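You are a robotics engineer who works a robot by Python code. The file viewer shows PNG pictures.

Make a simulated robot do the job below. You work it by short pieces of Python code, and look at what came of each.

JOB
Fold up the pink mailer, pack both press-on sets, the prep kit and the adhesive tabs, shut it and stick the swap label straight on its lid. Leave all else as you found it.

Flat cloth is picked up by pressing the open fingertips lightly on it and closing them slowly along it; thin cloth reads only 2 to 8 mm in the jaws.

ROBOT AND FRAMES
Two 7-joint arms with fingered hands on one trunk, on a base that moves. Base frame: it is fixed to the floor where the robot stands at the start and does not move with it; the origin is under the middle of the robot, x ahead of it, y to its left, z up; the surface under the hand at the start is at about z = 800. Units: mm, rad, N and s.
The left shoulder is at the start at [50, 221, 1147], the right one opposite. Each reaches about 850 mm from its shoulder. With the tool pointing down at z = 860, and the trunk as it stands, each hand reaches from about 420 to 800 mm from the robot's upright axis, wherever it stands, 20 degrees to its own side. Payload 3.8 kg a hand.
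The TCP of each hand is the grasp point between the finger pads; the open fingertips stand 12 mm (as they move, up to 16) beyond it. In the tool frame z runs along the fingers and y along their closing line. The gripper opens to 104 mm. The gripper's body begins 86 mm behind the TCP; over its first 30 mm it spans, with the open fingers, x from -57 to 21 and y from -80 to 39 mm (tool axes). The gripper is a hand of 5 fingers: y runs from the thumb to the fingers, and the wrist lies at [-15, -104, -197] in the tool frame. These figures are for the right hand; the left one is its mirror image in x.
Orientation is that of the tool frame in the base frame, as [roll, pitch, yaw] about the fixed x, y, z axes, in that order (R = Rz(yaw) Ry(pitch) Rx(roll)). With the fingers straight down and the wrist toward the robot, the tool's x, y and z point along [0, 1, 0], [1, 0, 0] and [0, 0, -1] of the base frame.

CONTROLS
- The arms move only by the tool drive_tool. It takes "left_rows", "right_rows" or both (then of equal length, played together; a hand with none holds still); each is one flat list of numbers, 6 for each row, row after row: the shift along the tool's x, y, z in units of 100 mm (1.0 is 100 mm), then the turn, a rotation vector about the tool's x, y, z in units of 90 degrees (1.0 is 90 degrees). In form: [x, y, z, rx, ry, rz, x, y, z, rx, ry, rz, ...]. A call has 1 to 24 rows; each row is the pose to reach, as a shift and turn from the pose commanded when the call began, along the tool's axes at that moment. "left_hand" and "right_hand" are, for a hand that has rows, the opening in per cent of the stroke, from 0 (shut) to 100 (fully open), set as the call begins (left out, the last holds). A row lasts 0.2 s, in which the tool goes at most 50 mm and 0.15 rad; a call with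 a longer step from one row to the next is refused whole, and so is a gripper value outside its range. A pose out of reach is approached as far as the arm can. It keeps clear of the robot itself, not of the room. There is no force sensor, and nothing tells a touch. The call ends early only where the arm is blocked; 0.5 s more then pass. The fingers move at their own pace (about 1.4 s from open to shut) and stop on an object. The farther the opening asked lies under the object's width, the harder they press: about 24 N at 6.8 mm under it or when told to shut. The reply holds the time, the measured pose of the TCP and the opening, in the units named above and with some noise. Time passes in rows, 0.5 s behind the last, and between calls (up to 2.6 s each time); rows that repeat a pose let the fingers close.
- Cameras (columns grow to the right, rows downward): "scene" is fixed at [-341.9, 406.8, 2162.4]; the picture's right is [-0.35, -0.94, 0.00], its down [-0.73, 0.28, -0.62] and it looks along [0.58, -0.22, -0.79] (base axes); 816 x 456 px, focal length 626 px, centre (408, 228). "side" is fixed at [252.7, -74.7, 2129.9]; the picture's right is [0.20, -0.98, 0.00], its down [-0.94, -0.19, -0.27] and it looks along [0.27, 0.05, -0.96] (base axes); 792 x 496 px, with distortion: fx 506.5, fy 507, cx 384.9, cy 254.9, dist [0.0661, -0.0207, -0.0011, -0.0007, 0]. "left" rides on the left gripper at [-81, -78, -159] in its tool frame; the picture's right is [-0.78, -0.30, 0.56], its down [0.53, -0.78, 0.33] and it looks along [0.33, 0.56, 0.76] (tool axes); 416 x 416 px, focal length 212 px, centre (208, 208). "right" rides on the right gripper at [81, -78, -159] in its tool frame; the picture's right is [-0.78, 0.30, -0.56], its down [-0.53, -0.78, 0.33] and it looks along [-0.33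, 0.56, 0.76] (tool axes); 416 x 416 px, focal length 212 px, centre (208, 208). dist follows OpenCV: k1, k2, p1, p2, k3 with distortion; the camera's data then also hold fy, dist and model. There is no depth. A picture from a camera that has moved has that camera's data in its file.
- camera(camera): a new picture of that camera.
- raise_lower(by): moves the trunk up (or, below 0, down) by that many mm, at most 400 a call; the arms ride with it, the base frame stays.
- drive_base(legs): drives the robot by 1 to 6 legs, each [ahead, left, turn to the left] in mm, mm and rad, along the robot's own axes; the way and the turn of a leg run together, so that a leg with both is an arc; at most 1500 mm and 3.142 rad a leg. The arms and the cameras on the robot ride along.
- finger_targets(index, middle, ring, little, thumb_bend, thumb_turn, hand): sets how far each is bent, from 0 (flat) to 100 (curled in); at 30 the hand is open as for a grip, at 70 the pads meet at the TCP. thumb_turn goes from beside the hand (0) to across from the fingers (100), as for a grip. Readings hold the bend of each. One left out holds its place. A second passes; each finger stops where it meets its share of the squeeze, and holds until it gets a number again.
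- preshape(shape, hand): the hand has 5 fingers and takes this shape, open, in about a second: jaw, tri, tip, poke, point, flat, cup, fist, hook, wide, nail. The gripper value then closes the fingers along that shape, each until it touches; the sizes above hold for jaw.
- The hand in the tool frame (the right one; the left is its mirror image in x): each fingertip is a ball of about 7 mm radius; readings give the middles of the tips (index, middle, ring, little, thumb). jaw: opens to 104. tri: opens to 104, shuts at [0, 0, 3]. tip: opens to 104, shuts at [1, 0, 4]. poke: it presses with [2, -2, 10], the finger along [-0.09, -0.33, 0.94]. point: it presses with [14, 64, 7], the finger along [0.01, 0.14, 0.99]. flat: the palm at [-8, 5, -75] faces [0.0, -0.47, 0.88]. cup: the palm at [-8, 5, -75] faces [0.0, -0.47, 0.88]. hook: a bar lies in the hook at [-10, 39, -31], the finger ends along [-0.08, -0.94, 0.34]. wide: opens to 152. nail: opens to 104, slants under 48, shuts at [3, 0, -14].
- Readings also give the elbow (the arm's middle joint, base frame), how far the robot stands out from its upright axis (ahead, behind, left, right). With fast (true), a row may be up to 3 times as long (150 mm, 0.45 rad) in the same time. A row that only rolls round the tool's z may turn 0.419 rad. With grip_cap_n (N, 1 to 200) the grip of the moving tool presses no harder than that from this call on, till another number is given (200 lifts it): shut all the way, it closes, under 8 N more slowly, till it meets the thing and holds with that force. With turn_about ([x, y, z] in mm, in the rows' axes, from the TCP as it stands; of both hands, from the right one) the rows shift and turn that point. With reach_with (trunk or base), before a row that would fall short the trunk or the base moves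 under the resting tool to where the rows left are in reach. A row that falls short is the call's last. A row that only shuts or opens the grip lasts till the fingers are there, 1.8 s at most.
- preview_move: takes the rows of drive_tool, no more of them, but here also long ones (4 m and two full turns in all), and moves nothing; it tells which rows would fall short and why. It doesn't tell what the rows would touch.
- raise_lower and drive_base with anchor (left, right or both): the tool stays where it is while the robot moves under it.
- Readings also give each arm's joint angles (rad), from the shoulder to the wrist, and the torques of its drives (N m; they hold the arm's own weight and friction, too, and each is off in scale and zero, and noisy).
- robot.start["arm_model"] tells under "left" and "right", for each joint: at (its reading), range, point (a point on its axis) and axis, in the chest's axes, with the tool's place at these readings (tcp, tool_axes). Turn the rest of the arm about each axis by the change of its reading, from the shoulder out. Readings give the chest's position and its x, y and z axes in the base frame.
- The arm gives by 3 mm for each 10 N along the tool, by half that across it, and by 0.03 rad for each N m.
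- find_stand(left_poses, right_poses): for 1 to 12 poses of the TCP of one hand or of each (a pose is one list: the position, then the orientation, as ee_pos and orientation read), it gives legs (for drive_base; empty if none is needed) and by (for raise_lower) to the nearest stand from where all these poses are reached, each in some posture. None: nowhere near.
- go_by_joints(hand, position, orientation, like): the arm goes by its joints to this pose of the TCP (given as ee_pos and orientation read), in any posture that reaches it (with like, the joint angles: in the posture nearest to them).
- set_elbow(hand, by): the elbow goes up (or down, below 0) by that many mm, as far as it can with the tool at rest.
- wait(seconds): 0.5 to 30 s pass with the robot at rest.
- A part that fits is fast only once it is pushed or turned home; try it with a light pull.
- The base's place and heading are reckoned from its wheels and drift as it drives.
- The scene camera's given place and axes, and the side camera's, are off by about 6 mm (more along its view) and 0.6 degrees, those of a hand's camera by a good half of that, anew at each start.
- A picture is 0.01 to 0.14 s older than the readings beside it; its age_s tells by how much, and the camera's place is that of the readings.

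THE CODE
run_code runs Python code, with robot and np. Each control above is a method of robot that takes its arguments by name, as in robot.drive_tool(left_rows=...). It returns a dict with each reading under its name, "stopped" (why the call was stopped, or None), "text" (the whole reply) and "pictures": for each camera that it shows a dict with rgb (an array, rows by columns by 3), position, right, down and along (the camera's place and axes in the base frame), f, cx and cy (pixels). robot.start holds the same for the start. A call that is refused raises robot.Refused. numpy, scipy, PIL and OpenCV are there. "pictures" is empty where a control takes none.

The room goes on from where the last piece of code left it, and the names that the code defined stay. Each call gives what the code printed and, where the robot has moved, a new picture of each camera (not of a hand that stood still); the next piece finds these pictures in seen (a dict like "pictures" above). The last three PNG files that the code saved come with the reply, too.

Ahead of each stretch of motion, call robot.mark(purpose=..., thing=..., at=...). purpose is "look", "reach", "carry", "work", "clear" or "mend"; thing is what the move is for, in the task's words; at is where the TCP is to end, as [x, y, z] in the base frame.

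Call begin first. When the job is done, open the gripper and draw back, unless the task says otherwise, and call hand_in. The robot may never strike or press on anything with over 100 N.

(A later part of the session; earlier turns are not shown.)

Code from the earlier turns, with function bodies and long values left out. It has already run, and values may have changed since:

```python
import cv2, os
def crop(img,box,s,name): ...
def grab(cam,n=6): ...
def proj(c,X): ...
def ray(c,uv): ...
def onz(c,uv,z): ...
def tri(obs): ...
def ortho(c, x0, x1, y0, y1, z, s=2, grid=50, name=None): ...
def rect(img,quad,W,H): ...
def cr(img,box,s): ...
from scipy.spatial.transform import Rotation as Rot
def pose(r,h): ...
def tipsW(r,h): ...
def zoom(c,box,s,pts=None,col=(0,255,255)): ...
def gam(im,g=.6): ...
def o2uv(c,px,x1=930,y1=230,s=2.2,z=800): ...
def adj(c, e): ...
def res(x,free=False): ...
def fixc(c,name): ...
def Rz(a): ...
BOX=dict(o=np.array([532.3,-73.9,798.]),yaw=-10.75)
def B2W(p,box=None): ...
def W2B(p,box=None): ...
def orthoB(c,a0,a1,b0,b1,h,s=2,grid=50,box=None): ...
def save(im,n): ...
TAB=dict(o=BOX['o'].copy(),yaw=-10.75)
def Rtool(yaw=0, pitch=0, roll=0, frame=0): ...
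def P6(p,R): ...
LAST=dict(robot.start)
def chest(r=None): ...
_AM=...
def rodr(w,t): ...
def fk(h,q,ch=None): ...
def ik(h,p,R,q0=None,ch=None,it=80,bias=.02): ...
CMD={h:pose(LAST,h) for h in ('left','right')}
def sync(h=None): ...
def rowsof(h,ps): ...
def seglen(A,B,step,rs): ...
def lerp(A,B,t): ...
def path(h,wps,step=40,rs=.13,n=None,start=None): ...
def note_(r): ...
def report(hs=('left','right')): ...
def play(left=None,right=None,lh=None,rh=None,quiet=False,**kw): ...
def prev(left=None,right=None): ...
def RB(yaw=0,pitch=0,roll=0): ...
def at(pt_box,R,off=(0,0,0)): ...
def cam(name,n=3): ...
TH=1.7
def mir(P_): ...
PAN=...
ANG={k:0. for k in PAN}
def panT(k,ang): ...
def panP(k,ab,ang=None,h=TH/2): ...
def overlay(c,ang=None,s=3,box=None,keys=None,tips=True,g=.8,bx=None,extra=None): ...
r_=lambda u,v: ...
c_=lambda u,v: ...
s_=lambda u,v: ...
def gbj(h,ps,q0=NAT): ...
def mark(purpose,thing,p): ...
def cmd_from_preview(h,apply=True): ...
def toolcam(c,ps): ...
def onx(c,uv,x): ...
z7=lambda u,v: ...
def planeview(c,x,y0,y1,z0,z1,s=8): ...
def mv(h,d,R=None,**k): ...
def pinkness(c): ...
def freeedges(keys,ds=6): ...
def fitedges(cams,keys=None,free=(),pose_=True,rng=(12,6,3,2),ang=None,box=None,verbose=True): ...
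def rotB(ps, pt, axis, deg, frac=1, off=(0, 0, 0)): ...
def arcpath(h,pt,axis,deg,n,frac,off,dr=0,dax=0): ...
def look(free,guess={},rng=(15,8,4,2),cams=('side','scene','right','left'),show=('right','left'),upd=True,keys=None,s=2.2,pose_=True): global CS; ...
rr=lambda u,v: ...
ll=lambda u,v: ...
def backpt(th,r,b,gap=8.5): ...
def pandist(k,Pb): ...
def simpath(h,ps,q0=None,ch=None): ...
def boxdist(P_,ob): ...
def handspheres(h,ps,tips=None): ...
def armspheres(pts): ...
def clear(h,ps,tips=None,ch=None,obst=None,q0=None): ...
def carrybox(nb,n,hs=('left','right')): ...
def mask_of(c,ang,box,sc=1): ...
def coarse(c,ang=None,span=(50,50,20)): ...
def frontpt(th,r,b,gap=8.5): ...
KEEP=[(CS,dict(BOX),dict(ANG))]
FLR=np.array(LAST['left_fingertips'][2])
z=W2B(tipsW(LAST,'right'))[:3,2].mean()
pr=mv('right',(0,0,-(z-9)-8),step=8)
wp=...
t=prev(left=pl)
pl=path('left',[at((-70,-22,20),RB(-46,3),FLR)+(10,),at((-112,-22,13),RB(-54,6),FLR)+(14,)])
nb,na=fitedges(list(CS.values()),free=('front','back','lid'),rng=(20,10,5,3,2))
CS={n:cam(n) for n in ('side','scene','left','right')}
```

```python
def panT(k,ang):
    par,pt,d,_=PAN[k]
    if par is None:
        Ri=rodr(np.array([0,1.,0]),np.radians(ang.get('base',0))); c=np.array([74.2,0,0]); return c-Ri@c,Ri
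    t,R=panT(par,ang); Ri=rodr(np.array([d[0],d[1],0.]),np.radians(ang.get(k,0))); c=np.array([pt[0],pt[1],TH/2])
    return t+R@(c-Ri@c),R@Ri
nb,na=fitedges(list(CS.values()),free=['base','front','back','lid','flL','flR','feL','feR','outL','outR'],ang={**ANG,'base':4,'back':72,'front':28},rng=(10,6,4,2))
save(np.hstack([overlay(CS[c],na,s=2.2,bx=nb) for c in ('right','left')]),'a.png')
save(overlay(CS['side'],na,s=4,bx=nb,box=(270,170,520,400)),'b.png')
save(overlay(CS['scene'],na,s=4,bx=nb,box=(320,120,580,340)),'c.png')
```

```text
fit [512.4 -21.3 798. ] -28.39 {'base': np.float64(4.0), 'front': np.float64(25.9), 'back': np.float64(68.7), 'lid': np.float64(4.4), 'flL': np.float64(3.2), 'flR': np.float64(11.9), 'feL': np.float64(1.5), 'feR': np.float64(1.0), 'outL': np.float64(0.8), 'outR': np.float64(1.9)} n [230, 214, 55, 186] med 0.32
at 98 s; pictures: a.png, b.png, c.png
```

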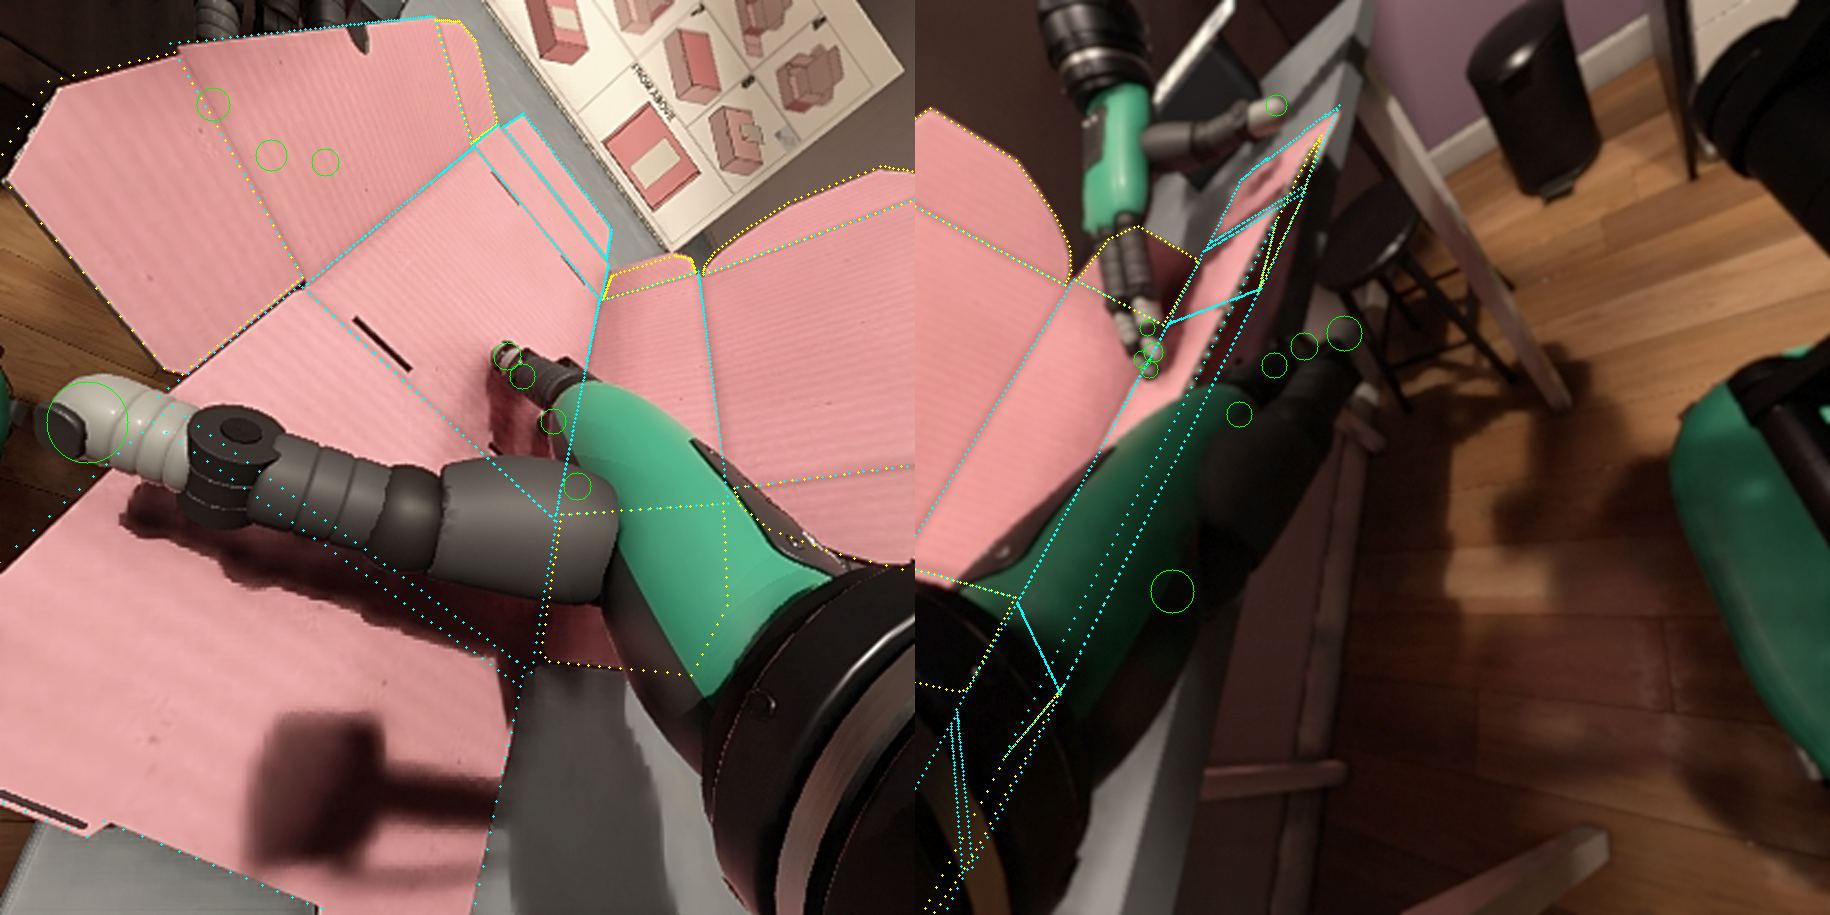

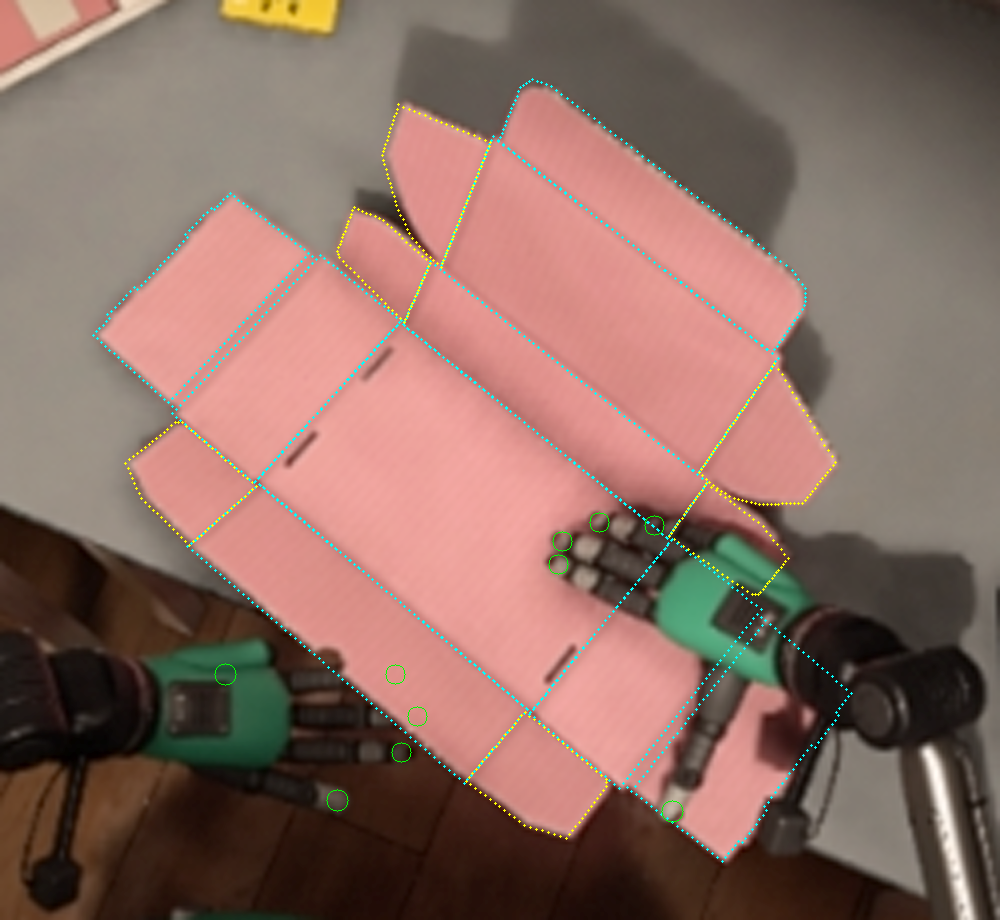

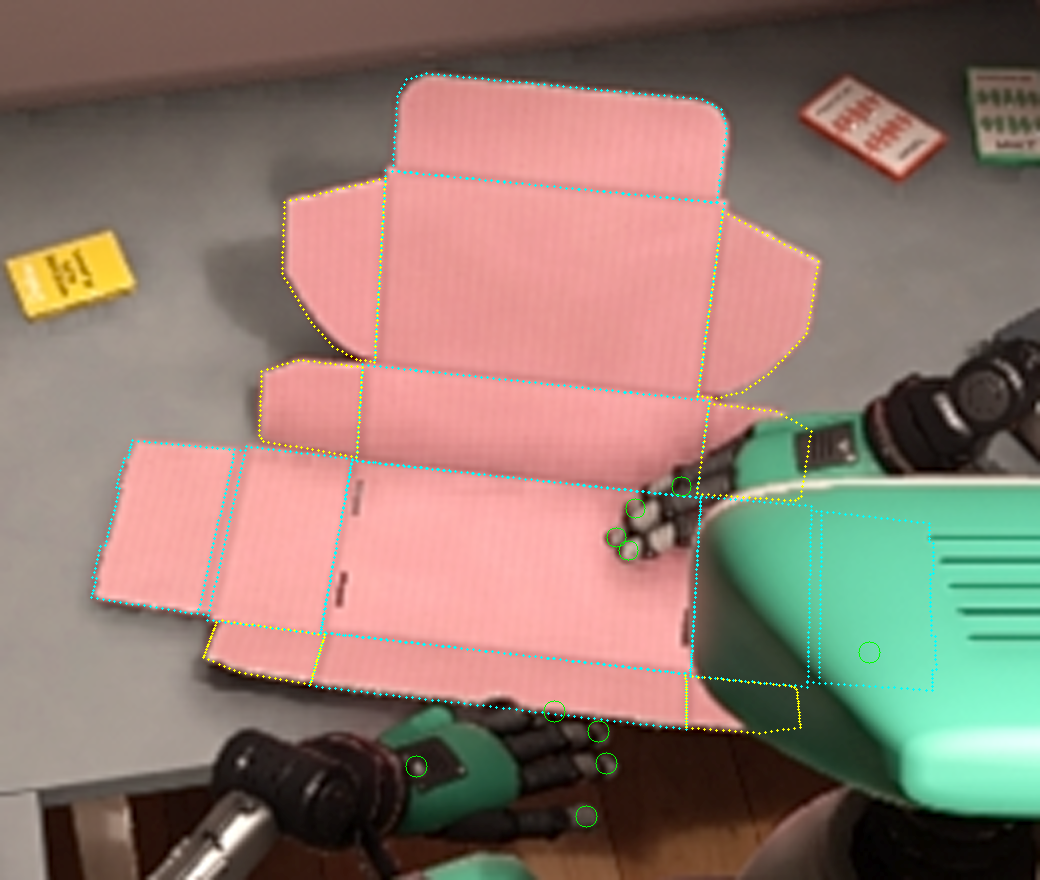

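```python
BOX.update(nb); ANG.update(na)
def polydist(k,Pb,ang):
    t,R=panT(k,ang); L=(np.atleast_2d(Pb)-t)@R; Q=np.float32(PAN[k][3])
    d2=np.array([max(0,-cv2.pointPolygonTest(Q,(float(x),float(y)),True)) for x,y,_ in L])
    return np.hypot(d2,L[:,2]-TH/2)-1
def handclear(h,ps,ang,tips=None,keys=None,thr=12):
    C,r=handspheres(h,ps,tips); Cb=W2B(C); out={}
    for k in keys or PAN:
        d=polydist(k,Cb,ang)-r
        if d.min()<thr: out[k]=(round(float(d.min()),1),int(d.argmin()))
    return out
FRM=np.array([-11.3,97,-11.5])
tipsR=np.array([[9,88,-10],FRM,[-29,88,-14],[-48,65,-22],[104.1,-45.8,-68.9]])
A0={**ANG,'base':0,'back':82,'lid':5,'outL':0,'outR':0}
for yaw,pit,a_,b_ in [(103,-8,0,-15),(100,-10,3,-15),(105,-12,-2,-10),(100,-14,5,-10)]:
    H=at((a_,b_,9),RB(yaw,pit),FRM); print(yaw,pit,a_,b_,W2B(H[0]+tipsR@H[1].T).round(0).tolist())
    for th in (70,90,110,125,143): print('  ',th,handclear('right',H,{**A0,'front':th},tipsR,keys=['front','feR','back','beR','lid','flR']))
    clear('right',path('right',[H]),tips=tipsR)
```

```text
103 -8 0 -15 [[-18.0, -28.0, 9.0], [-0.0, -15.0, 9.0], [19.0, -19.0, 13.0], [43.0, -36.0, 24.0], [-82.0, -171.0, 86.0]]
   70 {'flR': (-1.3, 14)}
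   90 {'flR': (-1.3, 14)}
   110 {'flR': (-1.3, 14)}
   125 {'front': (10.0, 21), 'flR': (-1.3, 14)}
   143 {'front': (-4.5, 20), 'flR': (-1.3, 14)}
right n 2 ikerr 0.0 q [ 0.64  0.6  -0.57  1.8   1.1  -1.47 -0.65] elbow [ 192. -373.  941.] min elbow z 936 {}
100 -10 3 -15 [[-15.0, -28.0, 9.0], [3.0, -15.0, 9.0], [22.0, -20.0, 13.0], [44.0, -38.0, 25.0], [-88.0, -164.0, 90.0]]
   70 {'flR': (6.5, 14)}
   90 {'flR': (6.5, 14)}
   110 {'flR': (6.5, 14)}
   125 {'front': (10.0, 21), 'flR': (6.5, 14)}
   143 {'front': (-4.7, 20), 'flR': (6.5, 14)}
right n 3 ikerr 0.0 q [ 0.65  0.6  -0.58  1.82  1.05 -1.5  -0.57] elbow [ 194. -371.  941.] min elbow z 935 {}
105 -12 -2 -10 [[-19.0, -24.0, 9.0], [-2.0, -10.0, 9.0], [17.0, -13.0, 13.0], [41.0, -29.0, 26.0], [-80.0, -163.0, 95.0]]
   70 {'flR': (3.9, 14)}
   90 {'flR': (3.9, 14)}
   110 {'flR': (3.9, 14)}
   125 {'front': (8.0, 21), 'flR': (3.9, 14)}
   143 {'front': (-6.9, 20), 'flR': (3.9, 14)}
right n 3 ikerr 0.0 q [ 0.72  0.57 -0.62  1.76  1.07 -1.54 -0.64] elbow [ 209. -362.  947.] min elbow z 936 {}
100 -14 5 -10 [[-13.0, -22.0, 10.0], [5.0, -10.0, 9.0], [24.0, -15.0, 14.0], [46.0, -32.0, 27.0], [-87.0, -153.0, 99.0]]
   70 {}
   90 {}
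   110 {}
   125 {'front': (10.8, 21)}
   143 {'front': (-5.1, 20)}
right n 3 ikerr 0.0 q [ 0.72  0.56 -0.63  1.79  1.02 -1.56 -0.53] elbow [ 210. -361.  947.] min elbow z 937 {}
at 98 s; pictures: none, as the robot has not moved
```

```python
for yaw,pit,a_,b_ in [(97,-13,12,-10),(99,-14,11,-8)]:
    H=at((a_,b_,9),RB(yaw,pit),FRM); print(yaw,pit,a_,b_,W2B(H[0]+tipsR@H[1].T).round(0).tolist())
    for th in (125,143): print('  ',th,handclear('right',H,{**A0,'front':th},tipsR,keys=['front','feR','back','beR','lid','flR']))
    clear('right',path('right',[H]),tips=tipsR)
print(_AM['right']['rg'].round(2))
Lp=mv('left',(-24,0,-20),n=3)
def T2W(p): return B2W(p,TAB)
def W2T(p): return W2B(p,TAB)
C,r=handspheres('left',Lp[-1]); Ct=W2T(C); print('left spheres nearest the table edge',(Ct[:,0]+r).max().round(), Ct[np.argsort(-Ct[:,0])[:4]].round())
clear('left',Lp);
print(CMD['left'][1].round(2), Rot.from_matrix(CMD['left'][1]@RB(-48,6).T).as_rotvec(degrees=True).round(1))
```

```text
97 -13 12 -10 [[-7.0, -22.0, 10.0], [12.0, -10.0, 9.0], [31.0, -16.0, 13.0], [52.0, -34.0, 26.0], [-87.0, -149.0, 97.0]]
   125 {'flR': (10.7, 14)}
   143 {'front': (-0.0, 20), 'flR': (10.7, 14)}
right n 3 ikerr 0.0 q [ 0.7   0.57 -0.61  1.8   1.   -1.54 -0.49] elbow [ 206. -363.  944.] min elbow z 936 {}
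99 -14 11 -8 [[-8.0, -20.0, 10.0], [11.0, -8.0, 9.0], [30.0, -13.0, 14.0], [52.0, -30.0, 27.0], [-83.0, -149.0, 99.0]]
   125 {'flR': (9.0, 14)}
   143 {'front': (-0.2, 20), 'flR': (9.0, 14)}
right n 3 ikerr 0.0 q [ 0.73  0.55 -0.63  1.77  1.01 -1.56 -0.52] elbow [ 212. -359.  947.] min elbow z 937 {}
[[-1.15  2.97]
 [-0.4   2.57]
 [-2.57  2.57]
 [ 0.03  2.51]
 [-2.86  2.86]
 [-2.01  2.01]
 [-3.    3.  ]]
left spheres nearest the table edge -161.0 [[-169.   55.  -11.]
 [-177.   68.   -2.]
 [-185.   81.    8.]
 [-189.   31.  -10.]]
left n 3 ikerr 0.0 q [ 0.48  1.12 -0.98  2.23  1.2  -0.71 -0.5 ] elbow [ 114.  474. 1013.] min elbow z 1007 {}
[[ 0.97  0.23  0.02]
 [ 0.24 -0.97 -0.1 ]
 [-0.    0.1  -0.99]] [-0. -0.  0.]
at 98 s; pictures: none, as the robot has not moved
```

```python
RH=RB(98,-13)
Hh=at((13,-10,20),RH,FRM)
p0,R0_=CMD['right']
Rp=[CMD['right']]*3+path('right',[(p0+Rz(BOX['yaw'])@np.array([-4,0,22.]),R0_,22),(Hh[0],Hh[1],30)],rs=.1)
mark('mend','pink mailer: lay the base flat and hold it nearer the front crease',Hh)
play(left=Lp,right=Rp)
r=note_(robot.finger_targets(index=13,middle=8,ring=9,little=20,hand='right'))
report(); print(LAST['right_fingertips'],LAST['left_fingertips'])
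look(['base','front','back','lid','flL','flR','feL','feR','beR','beL'],guess={'base':0,'front':12,'back':78},rng=(20,10,5,2))
save(overlay(CS['side'],s=4,box=(270,170,520,400)),'b.png')
```

```text
["left joints allow a turn about the tool's z of: [4.014, -2.443]", "right joints allow a turn about the tool's z of: [1.745, -2.618]"]
left box [-223.2    5.   -42.5] err(box ax) [ 0.7 -0.3 -0.8] rot [-0.2 -0.2  0.1] open 39.3 q [ 0.47  1.13 -0.98  2.24  1.2  -0.7  -0.5 ] tq [6.2, 5.54, 3.76, 5.31, 0.25, 0.8, 0.25]
   tips box [[-169.9, -71.1, -7.0], [-146.1, -64.2, -10.7], [-134.0, -44.4, -4.7], [-206.0, 43.0, 22.7], [-219.1, -60.9, 10.2]] bend [0.0, 0.0, 0.0, 100.0, 73.0, 6.0]
right box [  14.9 -108.6   30.2] err(box ax) [-0.4 -0.9 -0.4] rot [ 0. -0.  0.] open 155.6 q [ 0.72  0.57 -0.6   1.81  1.02 -1.57 -0.49] tq [10.72, 2.55, 6.82, 4.77, 0.28, 0.36, -0.04]
   tips box [[-12.7, -17.6, 29.3], [-1.6, -28.9, 14.4], [32.7, -18.0, 24.2], [53.3, -45.0, 35.1], [-84.1, -152.0, 107.6]] bend [2.0, 15.0, 11.0, 31.0, 20.0, 18.0]
left box [-223.2    5.1  -42.6] err(box ax) [ 0.6 -0.2 -0.9] rot [-0.2 -0.2  0.1] open 39.3 q [ 0.47  1.13 -0.98  2.24  1.2  -0.7  -0.5 ] tq [6.68, 6.34, 3.41, 5.64, 0.17, 0.72, 0.25]
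   tips box [[-169.9, -71.0, -7.1], [-146.1, -64.1, -10.8], [-134.3, -43.5, -5.5], [-206.1, 43.1, 22.6], [-219.2, -60.8, 10.1]] bend [0.0, 0.0, 0.0, 100.0, 73.0, 6.0]
right box [  15.6 -108.4   29.5] err(box ax) [ 0.2 -0.7 -1.1] rot [ 0.1 -0.   0. ] open 152.9 q [ 0.72  0.57 -0.6   1.8   1.02 -1.57 -0.49] tq [11.1, 2.17, 6.72, 4.55, 0.38, 0.47, -0.04]
   tips box [[-5.1, -28.2, 21.4], [12.8, -13.3, 16.9], [34.5, -15.5, 23.3], [55.6, -35.4, 37.7], [-83.4, -151.9, 106.9]] bend [13.0, 8.0, 9.0, 20.0, 21.0, 18.0]
[[9.3, 82.0, -10.5], [-10.5, 95.0, -8.9], [-31.7, 88.5, -14.0], [-49.8, 63.2, -22.9], [104.1, -45.8, -68.9]] [[-11.5, 95.5, -25.3], [10.8, 105.9, -20.4], [33.4, 99.2, -26.4], [38.3, -9.5, -66.5], [-41.1, 57.0, -46.9]]
fit [507.  -21.9 798. ] -26.2 {'base': np.float64(-0.8), 'front': np.float64(17.2), 'back': np.float64(66.3), 'lid': np.float64(7.1), 'flL': np.float64(0.5), 'flR': np.float64(10.6), 'feL': np.float64(1.9), 'feR': np.float64(-0.6), 'beR': np.float64(-3.3), 'beL': np.float64(-4.9)} n [245, 204, 151, 88] med 0.34
at 101 s; pictures: scene, right, left, side, a.png, b.png
```

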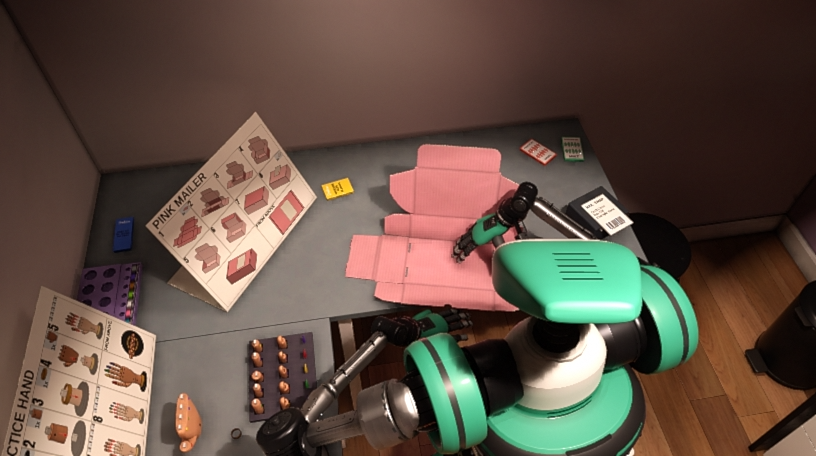

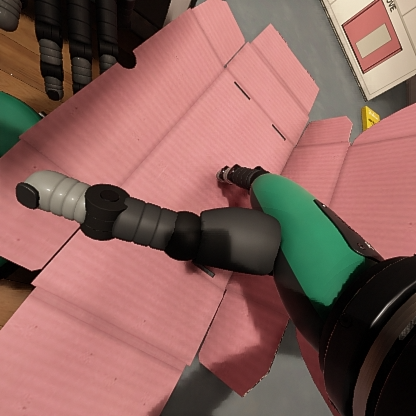

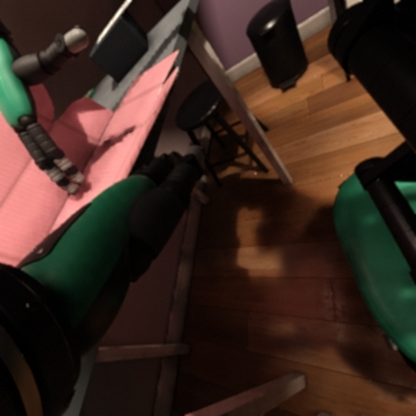

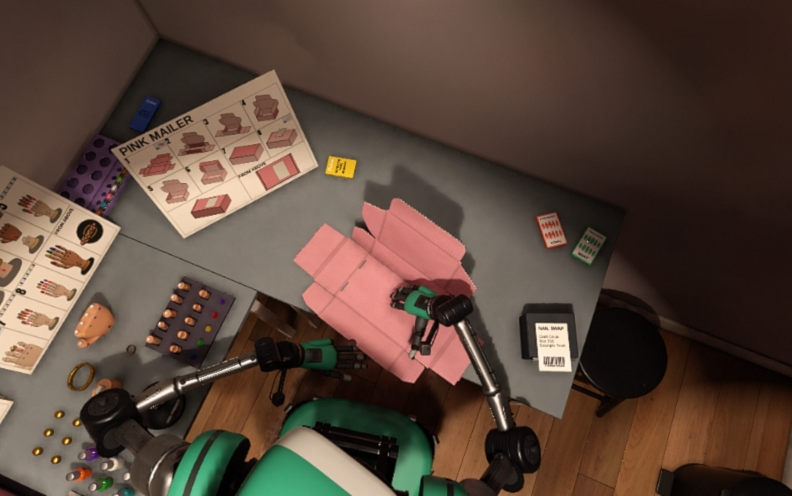

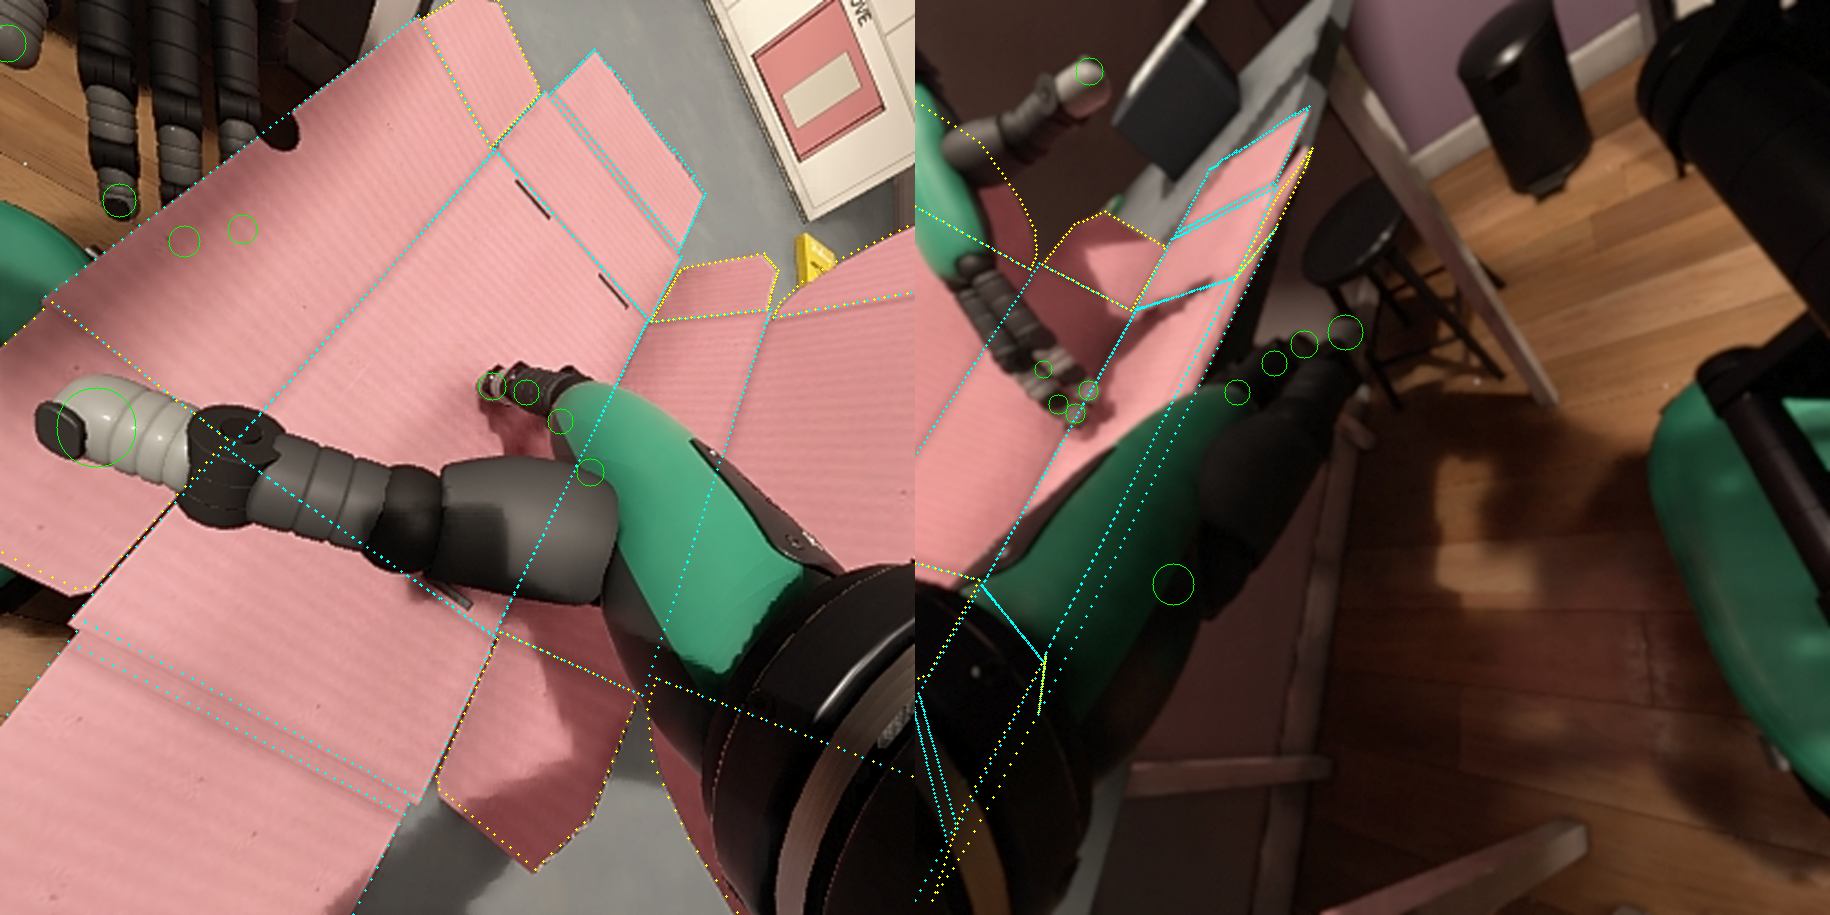

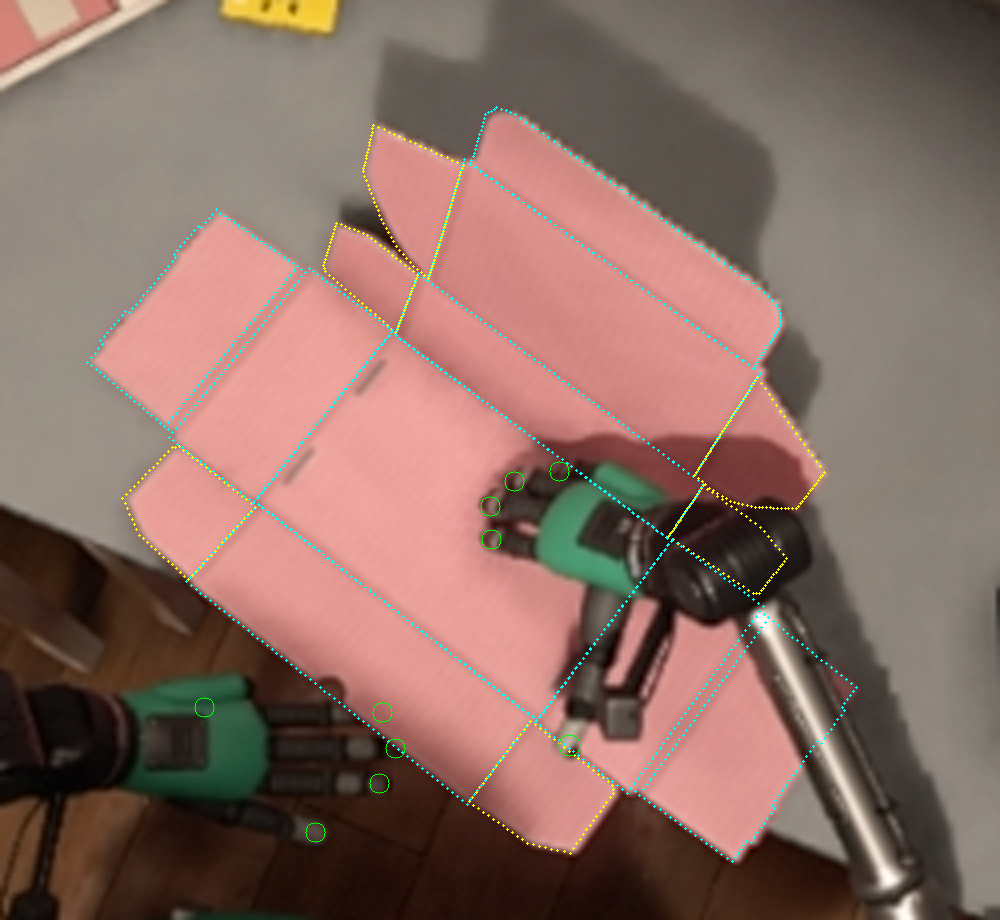

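```python
ANG['base']=0
FRM=np.array([-10.5,95,-8.9]); FLR=np.array([33.4,99.2,-25.5])
RH=RB(97,-13); Hp=at((13,-10,1),RH,FRM)
Rp=path('right',[Hp],step=8)
W=[at((-128,-36,14),RB(-49,6),FLR)]
for th,rr,yw in [(40,57,-47),(55,58,-44),(70,58,-40),(85,58,-36),(100,58,-32),(115,58,-29),(130,58,-28),(143,58,-28)]:
    W.append(at(frontpt(th,rr,-28),RB(yw,6-(th-40)*.04),FLR))
Lp=path('left',W,step=11,rs=.08)
print(len(Rp),len(Lp))
clear('left',Lp); prev(left=Lp,right=Rp)
for P_ in Lp[::2]: print(W2B(P_[0]+np.array(LAST['left_fingertips'])@P_[1].T).round(0).tolist())
print(W2T(handspheres('left',Lp[1])[0])[20:35].round())
```

```text
3 13
left n 13 ikerr 0.0 q [ 0.63  0.79 -0.95  2.24  0.74 -1.1   0.21] elbow [170. 412. 959.] min elbow z 959 {}
every row is in reach
[[-166.0, -62.0, 4.0], [-142.0, -56.0, 0.0], [-130.0, -36.0, 6.0], [-199.0, 53.0, 34.0], [-215.0, -50.0, 22.0]]
[[-160.0, -58.0, 25.0], [-137.0, -51.0, 21.0], [-125.0, -31.0, 26.0], [-197.0, 56.0, 55.0], [-210.0, -48.0, 42.0]]
[[-148.0, -58.0, 43.0], [-125.0, -49.0, 39.0], [-114.0, -28.0, 45.0], [-192.0, 53.0, 74.0], [-198.0, -51.0, 61.0]]
[[-126.0, -61.0, 55.0], [-104.0, -50.0, 50.0], [-96.0, -28.0, 56.0], [-180.0, 45.0, 87.0], [-176.0, -60.0, 73.0]]
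[[-101.0, -64.0, 59.0], [-80.0, -51.0, 55.0], [-74.0, -28.0, 60.0], [-165.0, 36.0, 93.0], [-151.0, -68.0, 78.0]]
[[-77.0, -66.0, 54.0], [-57.0, -51.0, 50.0], [-52.0, -28.0, 56.0], [-147.0, 29.0, 91.0], [-126.0, -73.0, 74.0]]
[[-57.0, -66.0, 42.0], [-38.0, -51.0, 38.0], [-33.0, -28.0, 44.0], [-128.0, 28.0, 80.0], [-106.0, -74.0, 63.0]]
[[-223.   58.   31.]
 [-229.   71.   39.]
 [-236.   85.   47.]
 [-184.   30.   11.]
 [-192.   46.   20.]
 [-199.   62.   29.]
 [-207.   77.   38.]
 [-214.   93.   46.]
 [-167.   46.   16.]
 [-175.   61.   24.]
 [-183.   76.   33.]
 [-191.   91.   41.]
 [-199.  105.   49.]
 [-211.  150.   45.]
 [-205.  142.   47.]]
at 101 s; pictures: scene, side
```

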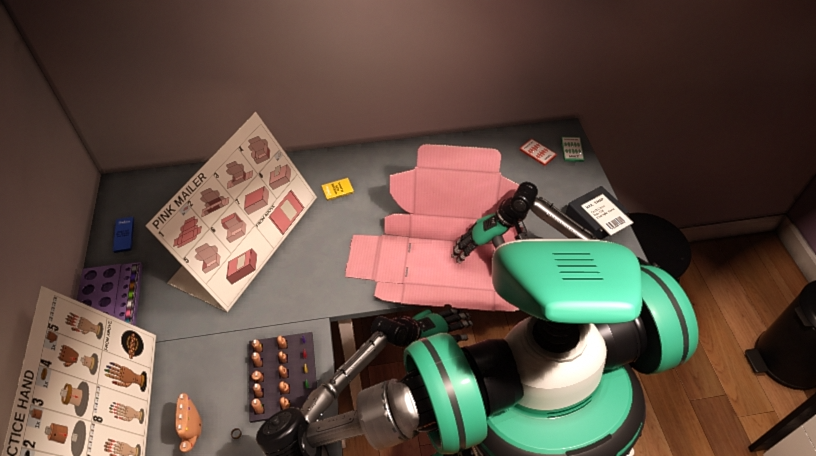

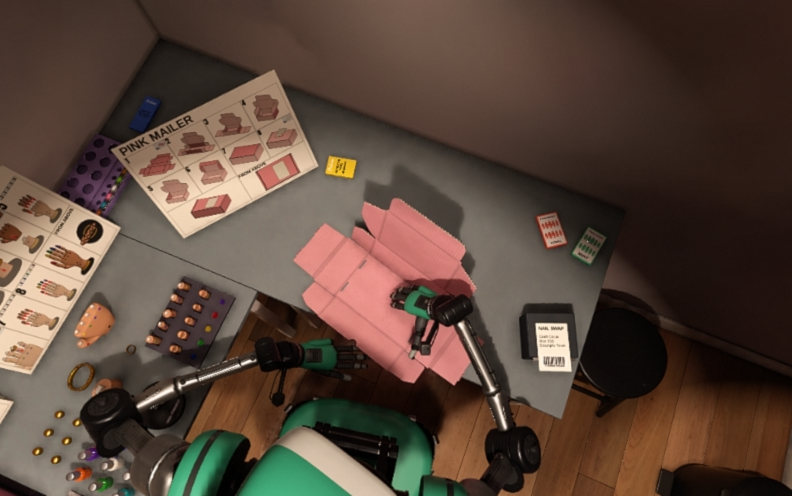

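```python
W=[at((-133,-38,12),RB(-49,6),FLR)]
for th,rr,yw in [(40,60,-47),(55,59,-44),(70,58,-40),(85,57,-36)]:
    W.append(at(frontpt(th,rr,-28),RB(yw,6-(th-40)*.04),FLR))
Lp=[CMD['left']]*3+path('left',W,step=11,rs=.08)
mark('work','pink mailer: fold the front wall up',Lp[-1])
play(left=Lp,right=Rp)
look(['base','front','back','lid','flL','flR','feL','feR','beR','beL'],guess={'base':0,'front':78},rng=(20,10,5,2))
save(overlay(CS['side'],s=4,box=(270,170,520,400)),'b.png')
```

```text
["left joints allow a turn about the tool's z of: [3.665, -1.571]", "right joints allow a turn about the tool's z of: [2.269, -2.618]"]
left box [-188.8    1.5   23.6] err(box ax) [-3.  -0.6 -0.7] rot [ 0.5  0.1 -0.5] open 39.3 q [ 0.58  1.03 -0.92  2.38  0.92 -0.95  0.05] tq [10.45, 3.15, 5.63, 5.28, -0.83, 1.98, 0.5]
   tips box [[-120.4, -63.5, 55.1], [-100.6, -52.5, 47.1], [-98.9, -26.6, 44.6], [-177.3, 40.3, 89.4], [-170.0, -63.7, 74.0]] bend [0.0, 0.0, 6.0, 100.0, 73.0, 6.0]
right box [  15.6 -103.9   18.5] err(box ax) [1.5 1.2 4.8] rot [ 1.6 -1.2 -0.8] open 153.0 q [ 0.69  0.57 -0.6   1.8   1.02 -1.51 -0.53] tq [5.84, 2.9, 1.57, 2.92, 0.61, -1.27, -0.24]
   tips box [[-2.6, -22.9, 12.9], [15.9, -7.9, 10.5], [37.4, -11.5, 15.4], [57.8, -32.5, 29.2], [-85.3, -146.7, 93.9]] bend [13.0, 8.0, 9.0, 20.0, 21.0, 18.0]
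fit [509.9 -21.6 798. ] -26.27 {'base': np.float64(-0.0), 'front': np.float64(68.1), 'back': np.float64(64.7), 'lid': np.float64(8.2), 'flL': np.float64(3.6), 'flR': np.float64(12.5), 'feL': np.float64(1.3), 'feR': np.float64(4.3), 'beR': np.float64(-7.8), 'beL': np.float64(-4.2)} n [256, 145, 143, 71] med 0.36
at 104 s; pictures: scene, right, left, side, a.png, b.png
```

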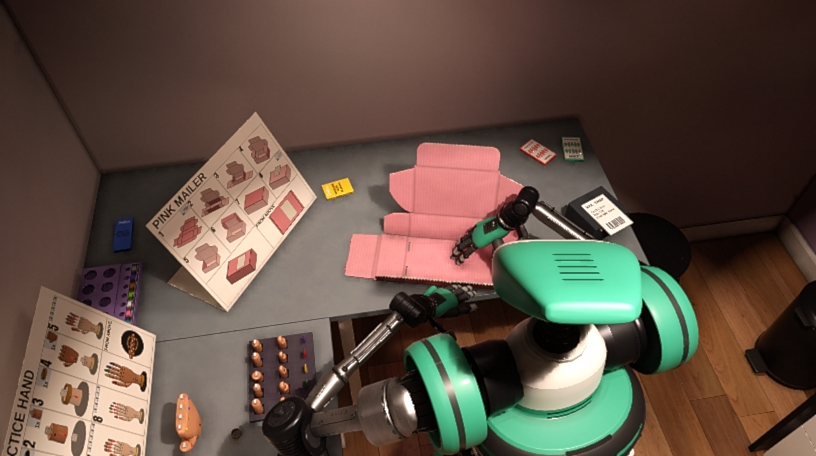

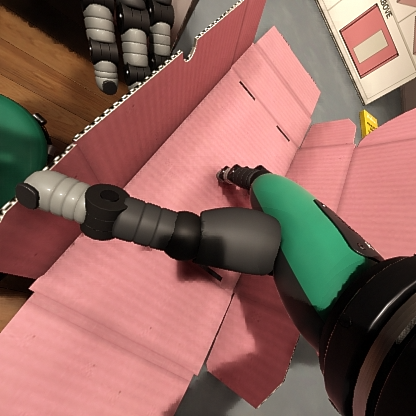

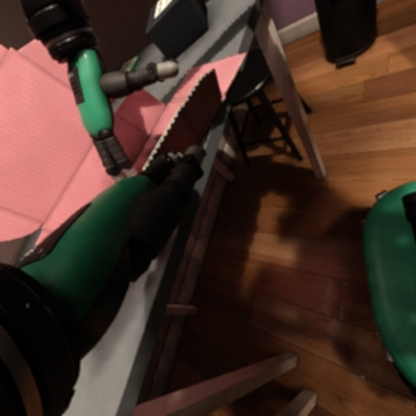

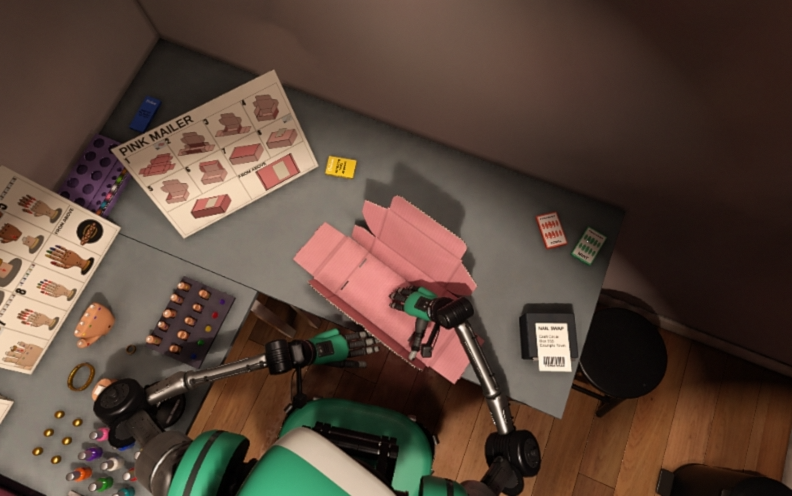

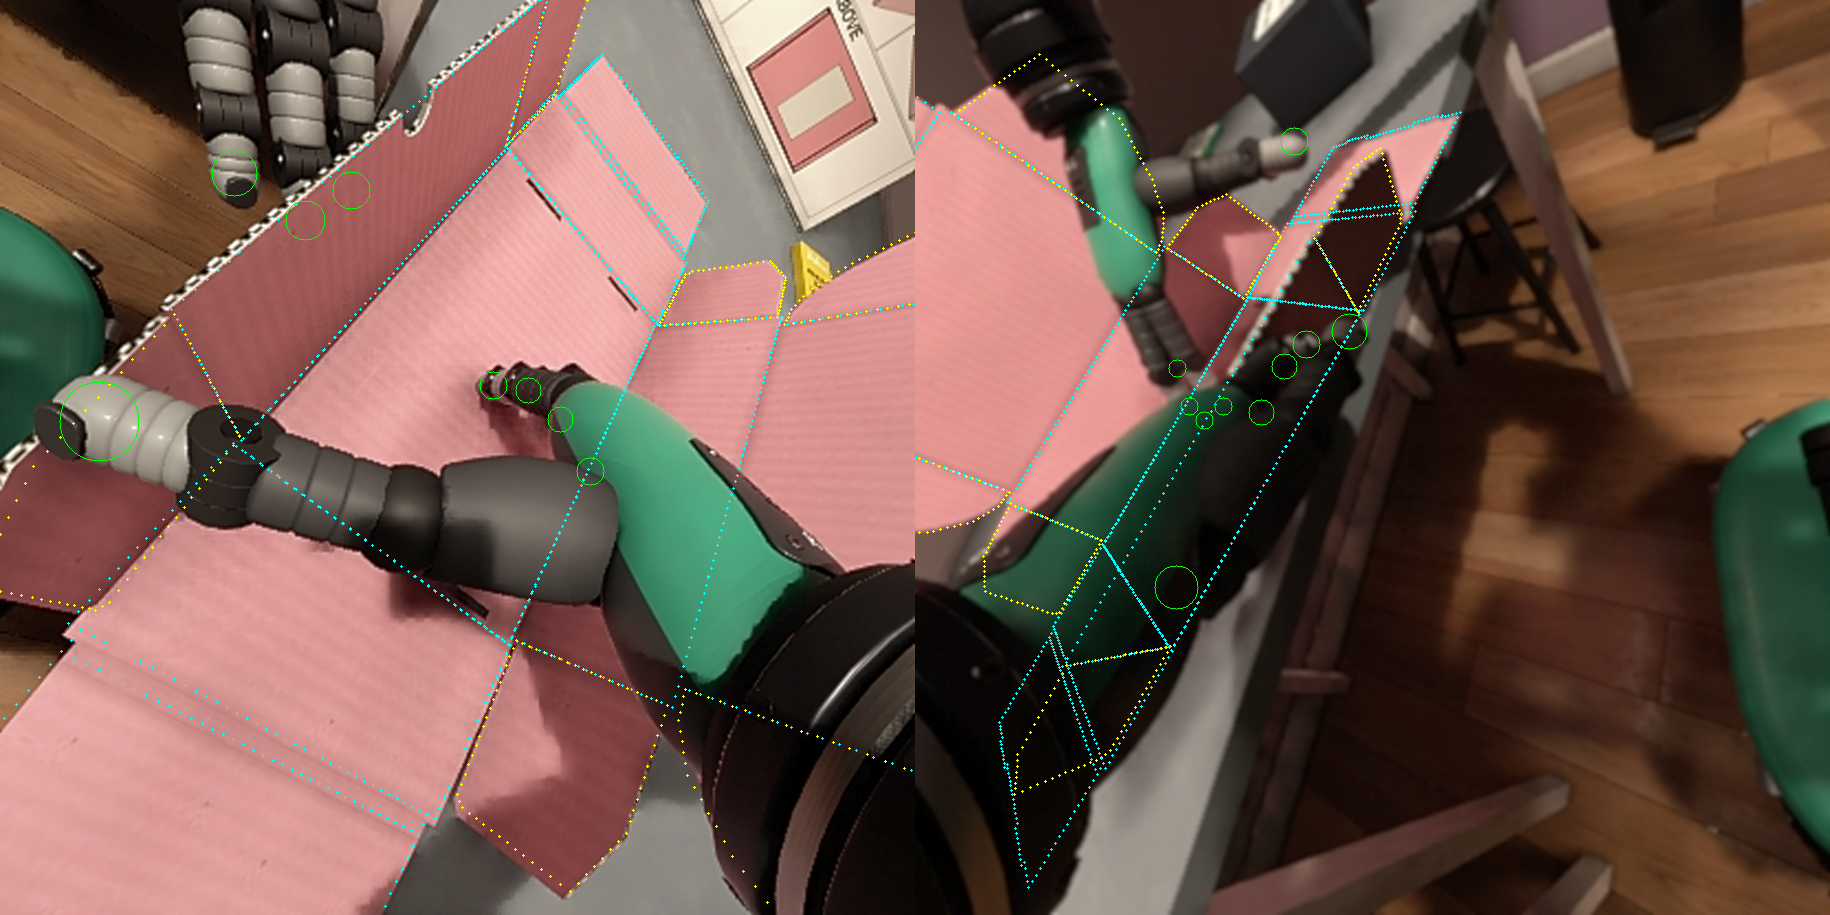

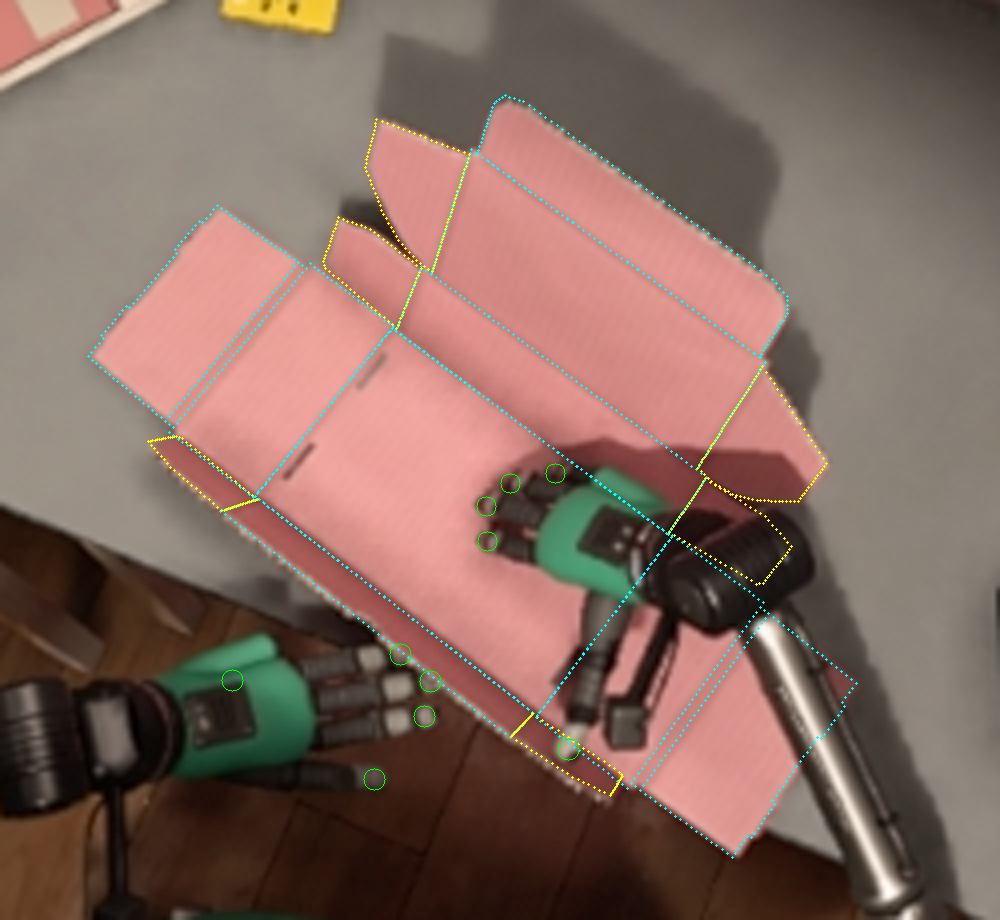

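```python
ANG['base']=0
W=[]
for th,rr,yw in [(100,59,-32),(115,59,-29),(130,59,-28),(146,59,-28)]:
    W.append(at(frontpt(th,rr,-28),RB(yw,6-(th-40)*.04),FLR))
Lp=path('left',W,step=10,rs=.08)
mark('work','pink mailer: crease the front wall',Lp[-1])
play(left=Lp); report(['right'])
look(['front','back','lid','flL','flR','feL','feR','beR','beL'],guess={'front':133},rng=(20,10,5,2))
save(overlay(CS['side'],s=4,box=(270,170,520,400)),'b.png')
```

```text
["left joints allow a turn about the tool's z of: [3.491, -1.745]"]
left box [-133.8  -12.8   18.2] err(box ax) [-1.2 -1.5  5.7] rot [-1.3 -1.8 -0.1] open 39.3 q [ 0.64  0.8  -0.95  2.24  0.73 -1.07  0.21] tq [6.4, 4.15, 1.74, 2.06, -0.38, -0.43, 0.52]
   tips box [[-56.8, -67.4, 49.7], [-37.8, -54.3, 45.0], [-37.3, -30.6, 44.8], [-128.4, 26.8, 84.4], [-106.0, -74.9, 68.3]] bend [0.0, 0.0, 4.0, 100.0, 73.0, 6.0]
right box [  11.4 -105.3   18.7] err(box ax) [-0.4  1.3  5. ] rot [ 1.3 -1.  -0.3] open 153.0 q [ 0.69  0.57 -0.6   1.8   1.03 -1.52 -0.53] tq [7.5, 2.23, 2.7, 2.69, 0.17, -0.84, -0.14]
   tips box [[-7.0, -25.9, 11.5], [11.1, -8.1, 10.5], [32.3, -12.7, 15.1], [52.8, -33.4, 29.0], [-89.0, -148.7, 94.4]] bend [13.0, 8.0, 9.0, 20.0, 20.0, 18.0]
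fit [512.1 -22.8 798. ] -25.62 {'front': np.float64(146.2), 'back': np.float64(68.7), 'lid': np.float64(5.0), 'flL': np.float64(-1.3), 'flR': np.float64(9.1), 'feL': np.float64(-12.9), 'feR': np.float64(1.3), 'beR': np.float64(-6.6), 'beL': np.float64(-5.8)} n [210, 150, 93, 67] med 0.42
at 106 s; pictures: scene, left, side, a.png, b.png
```

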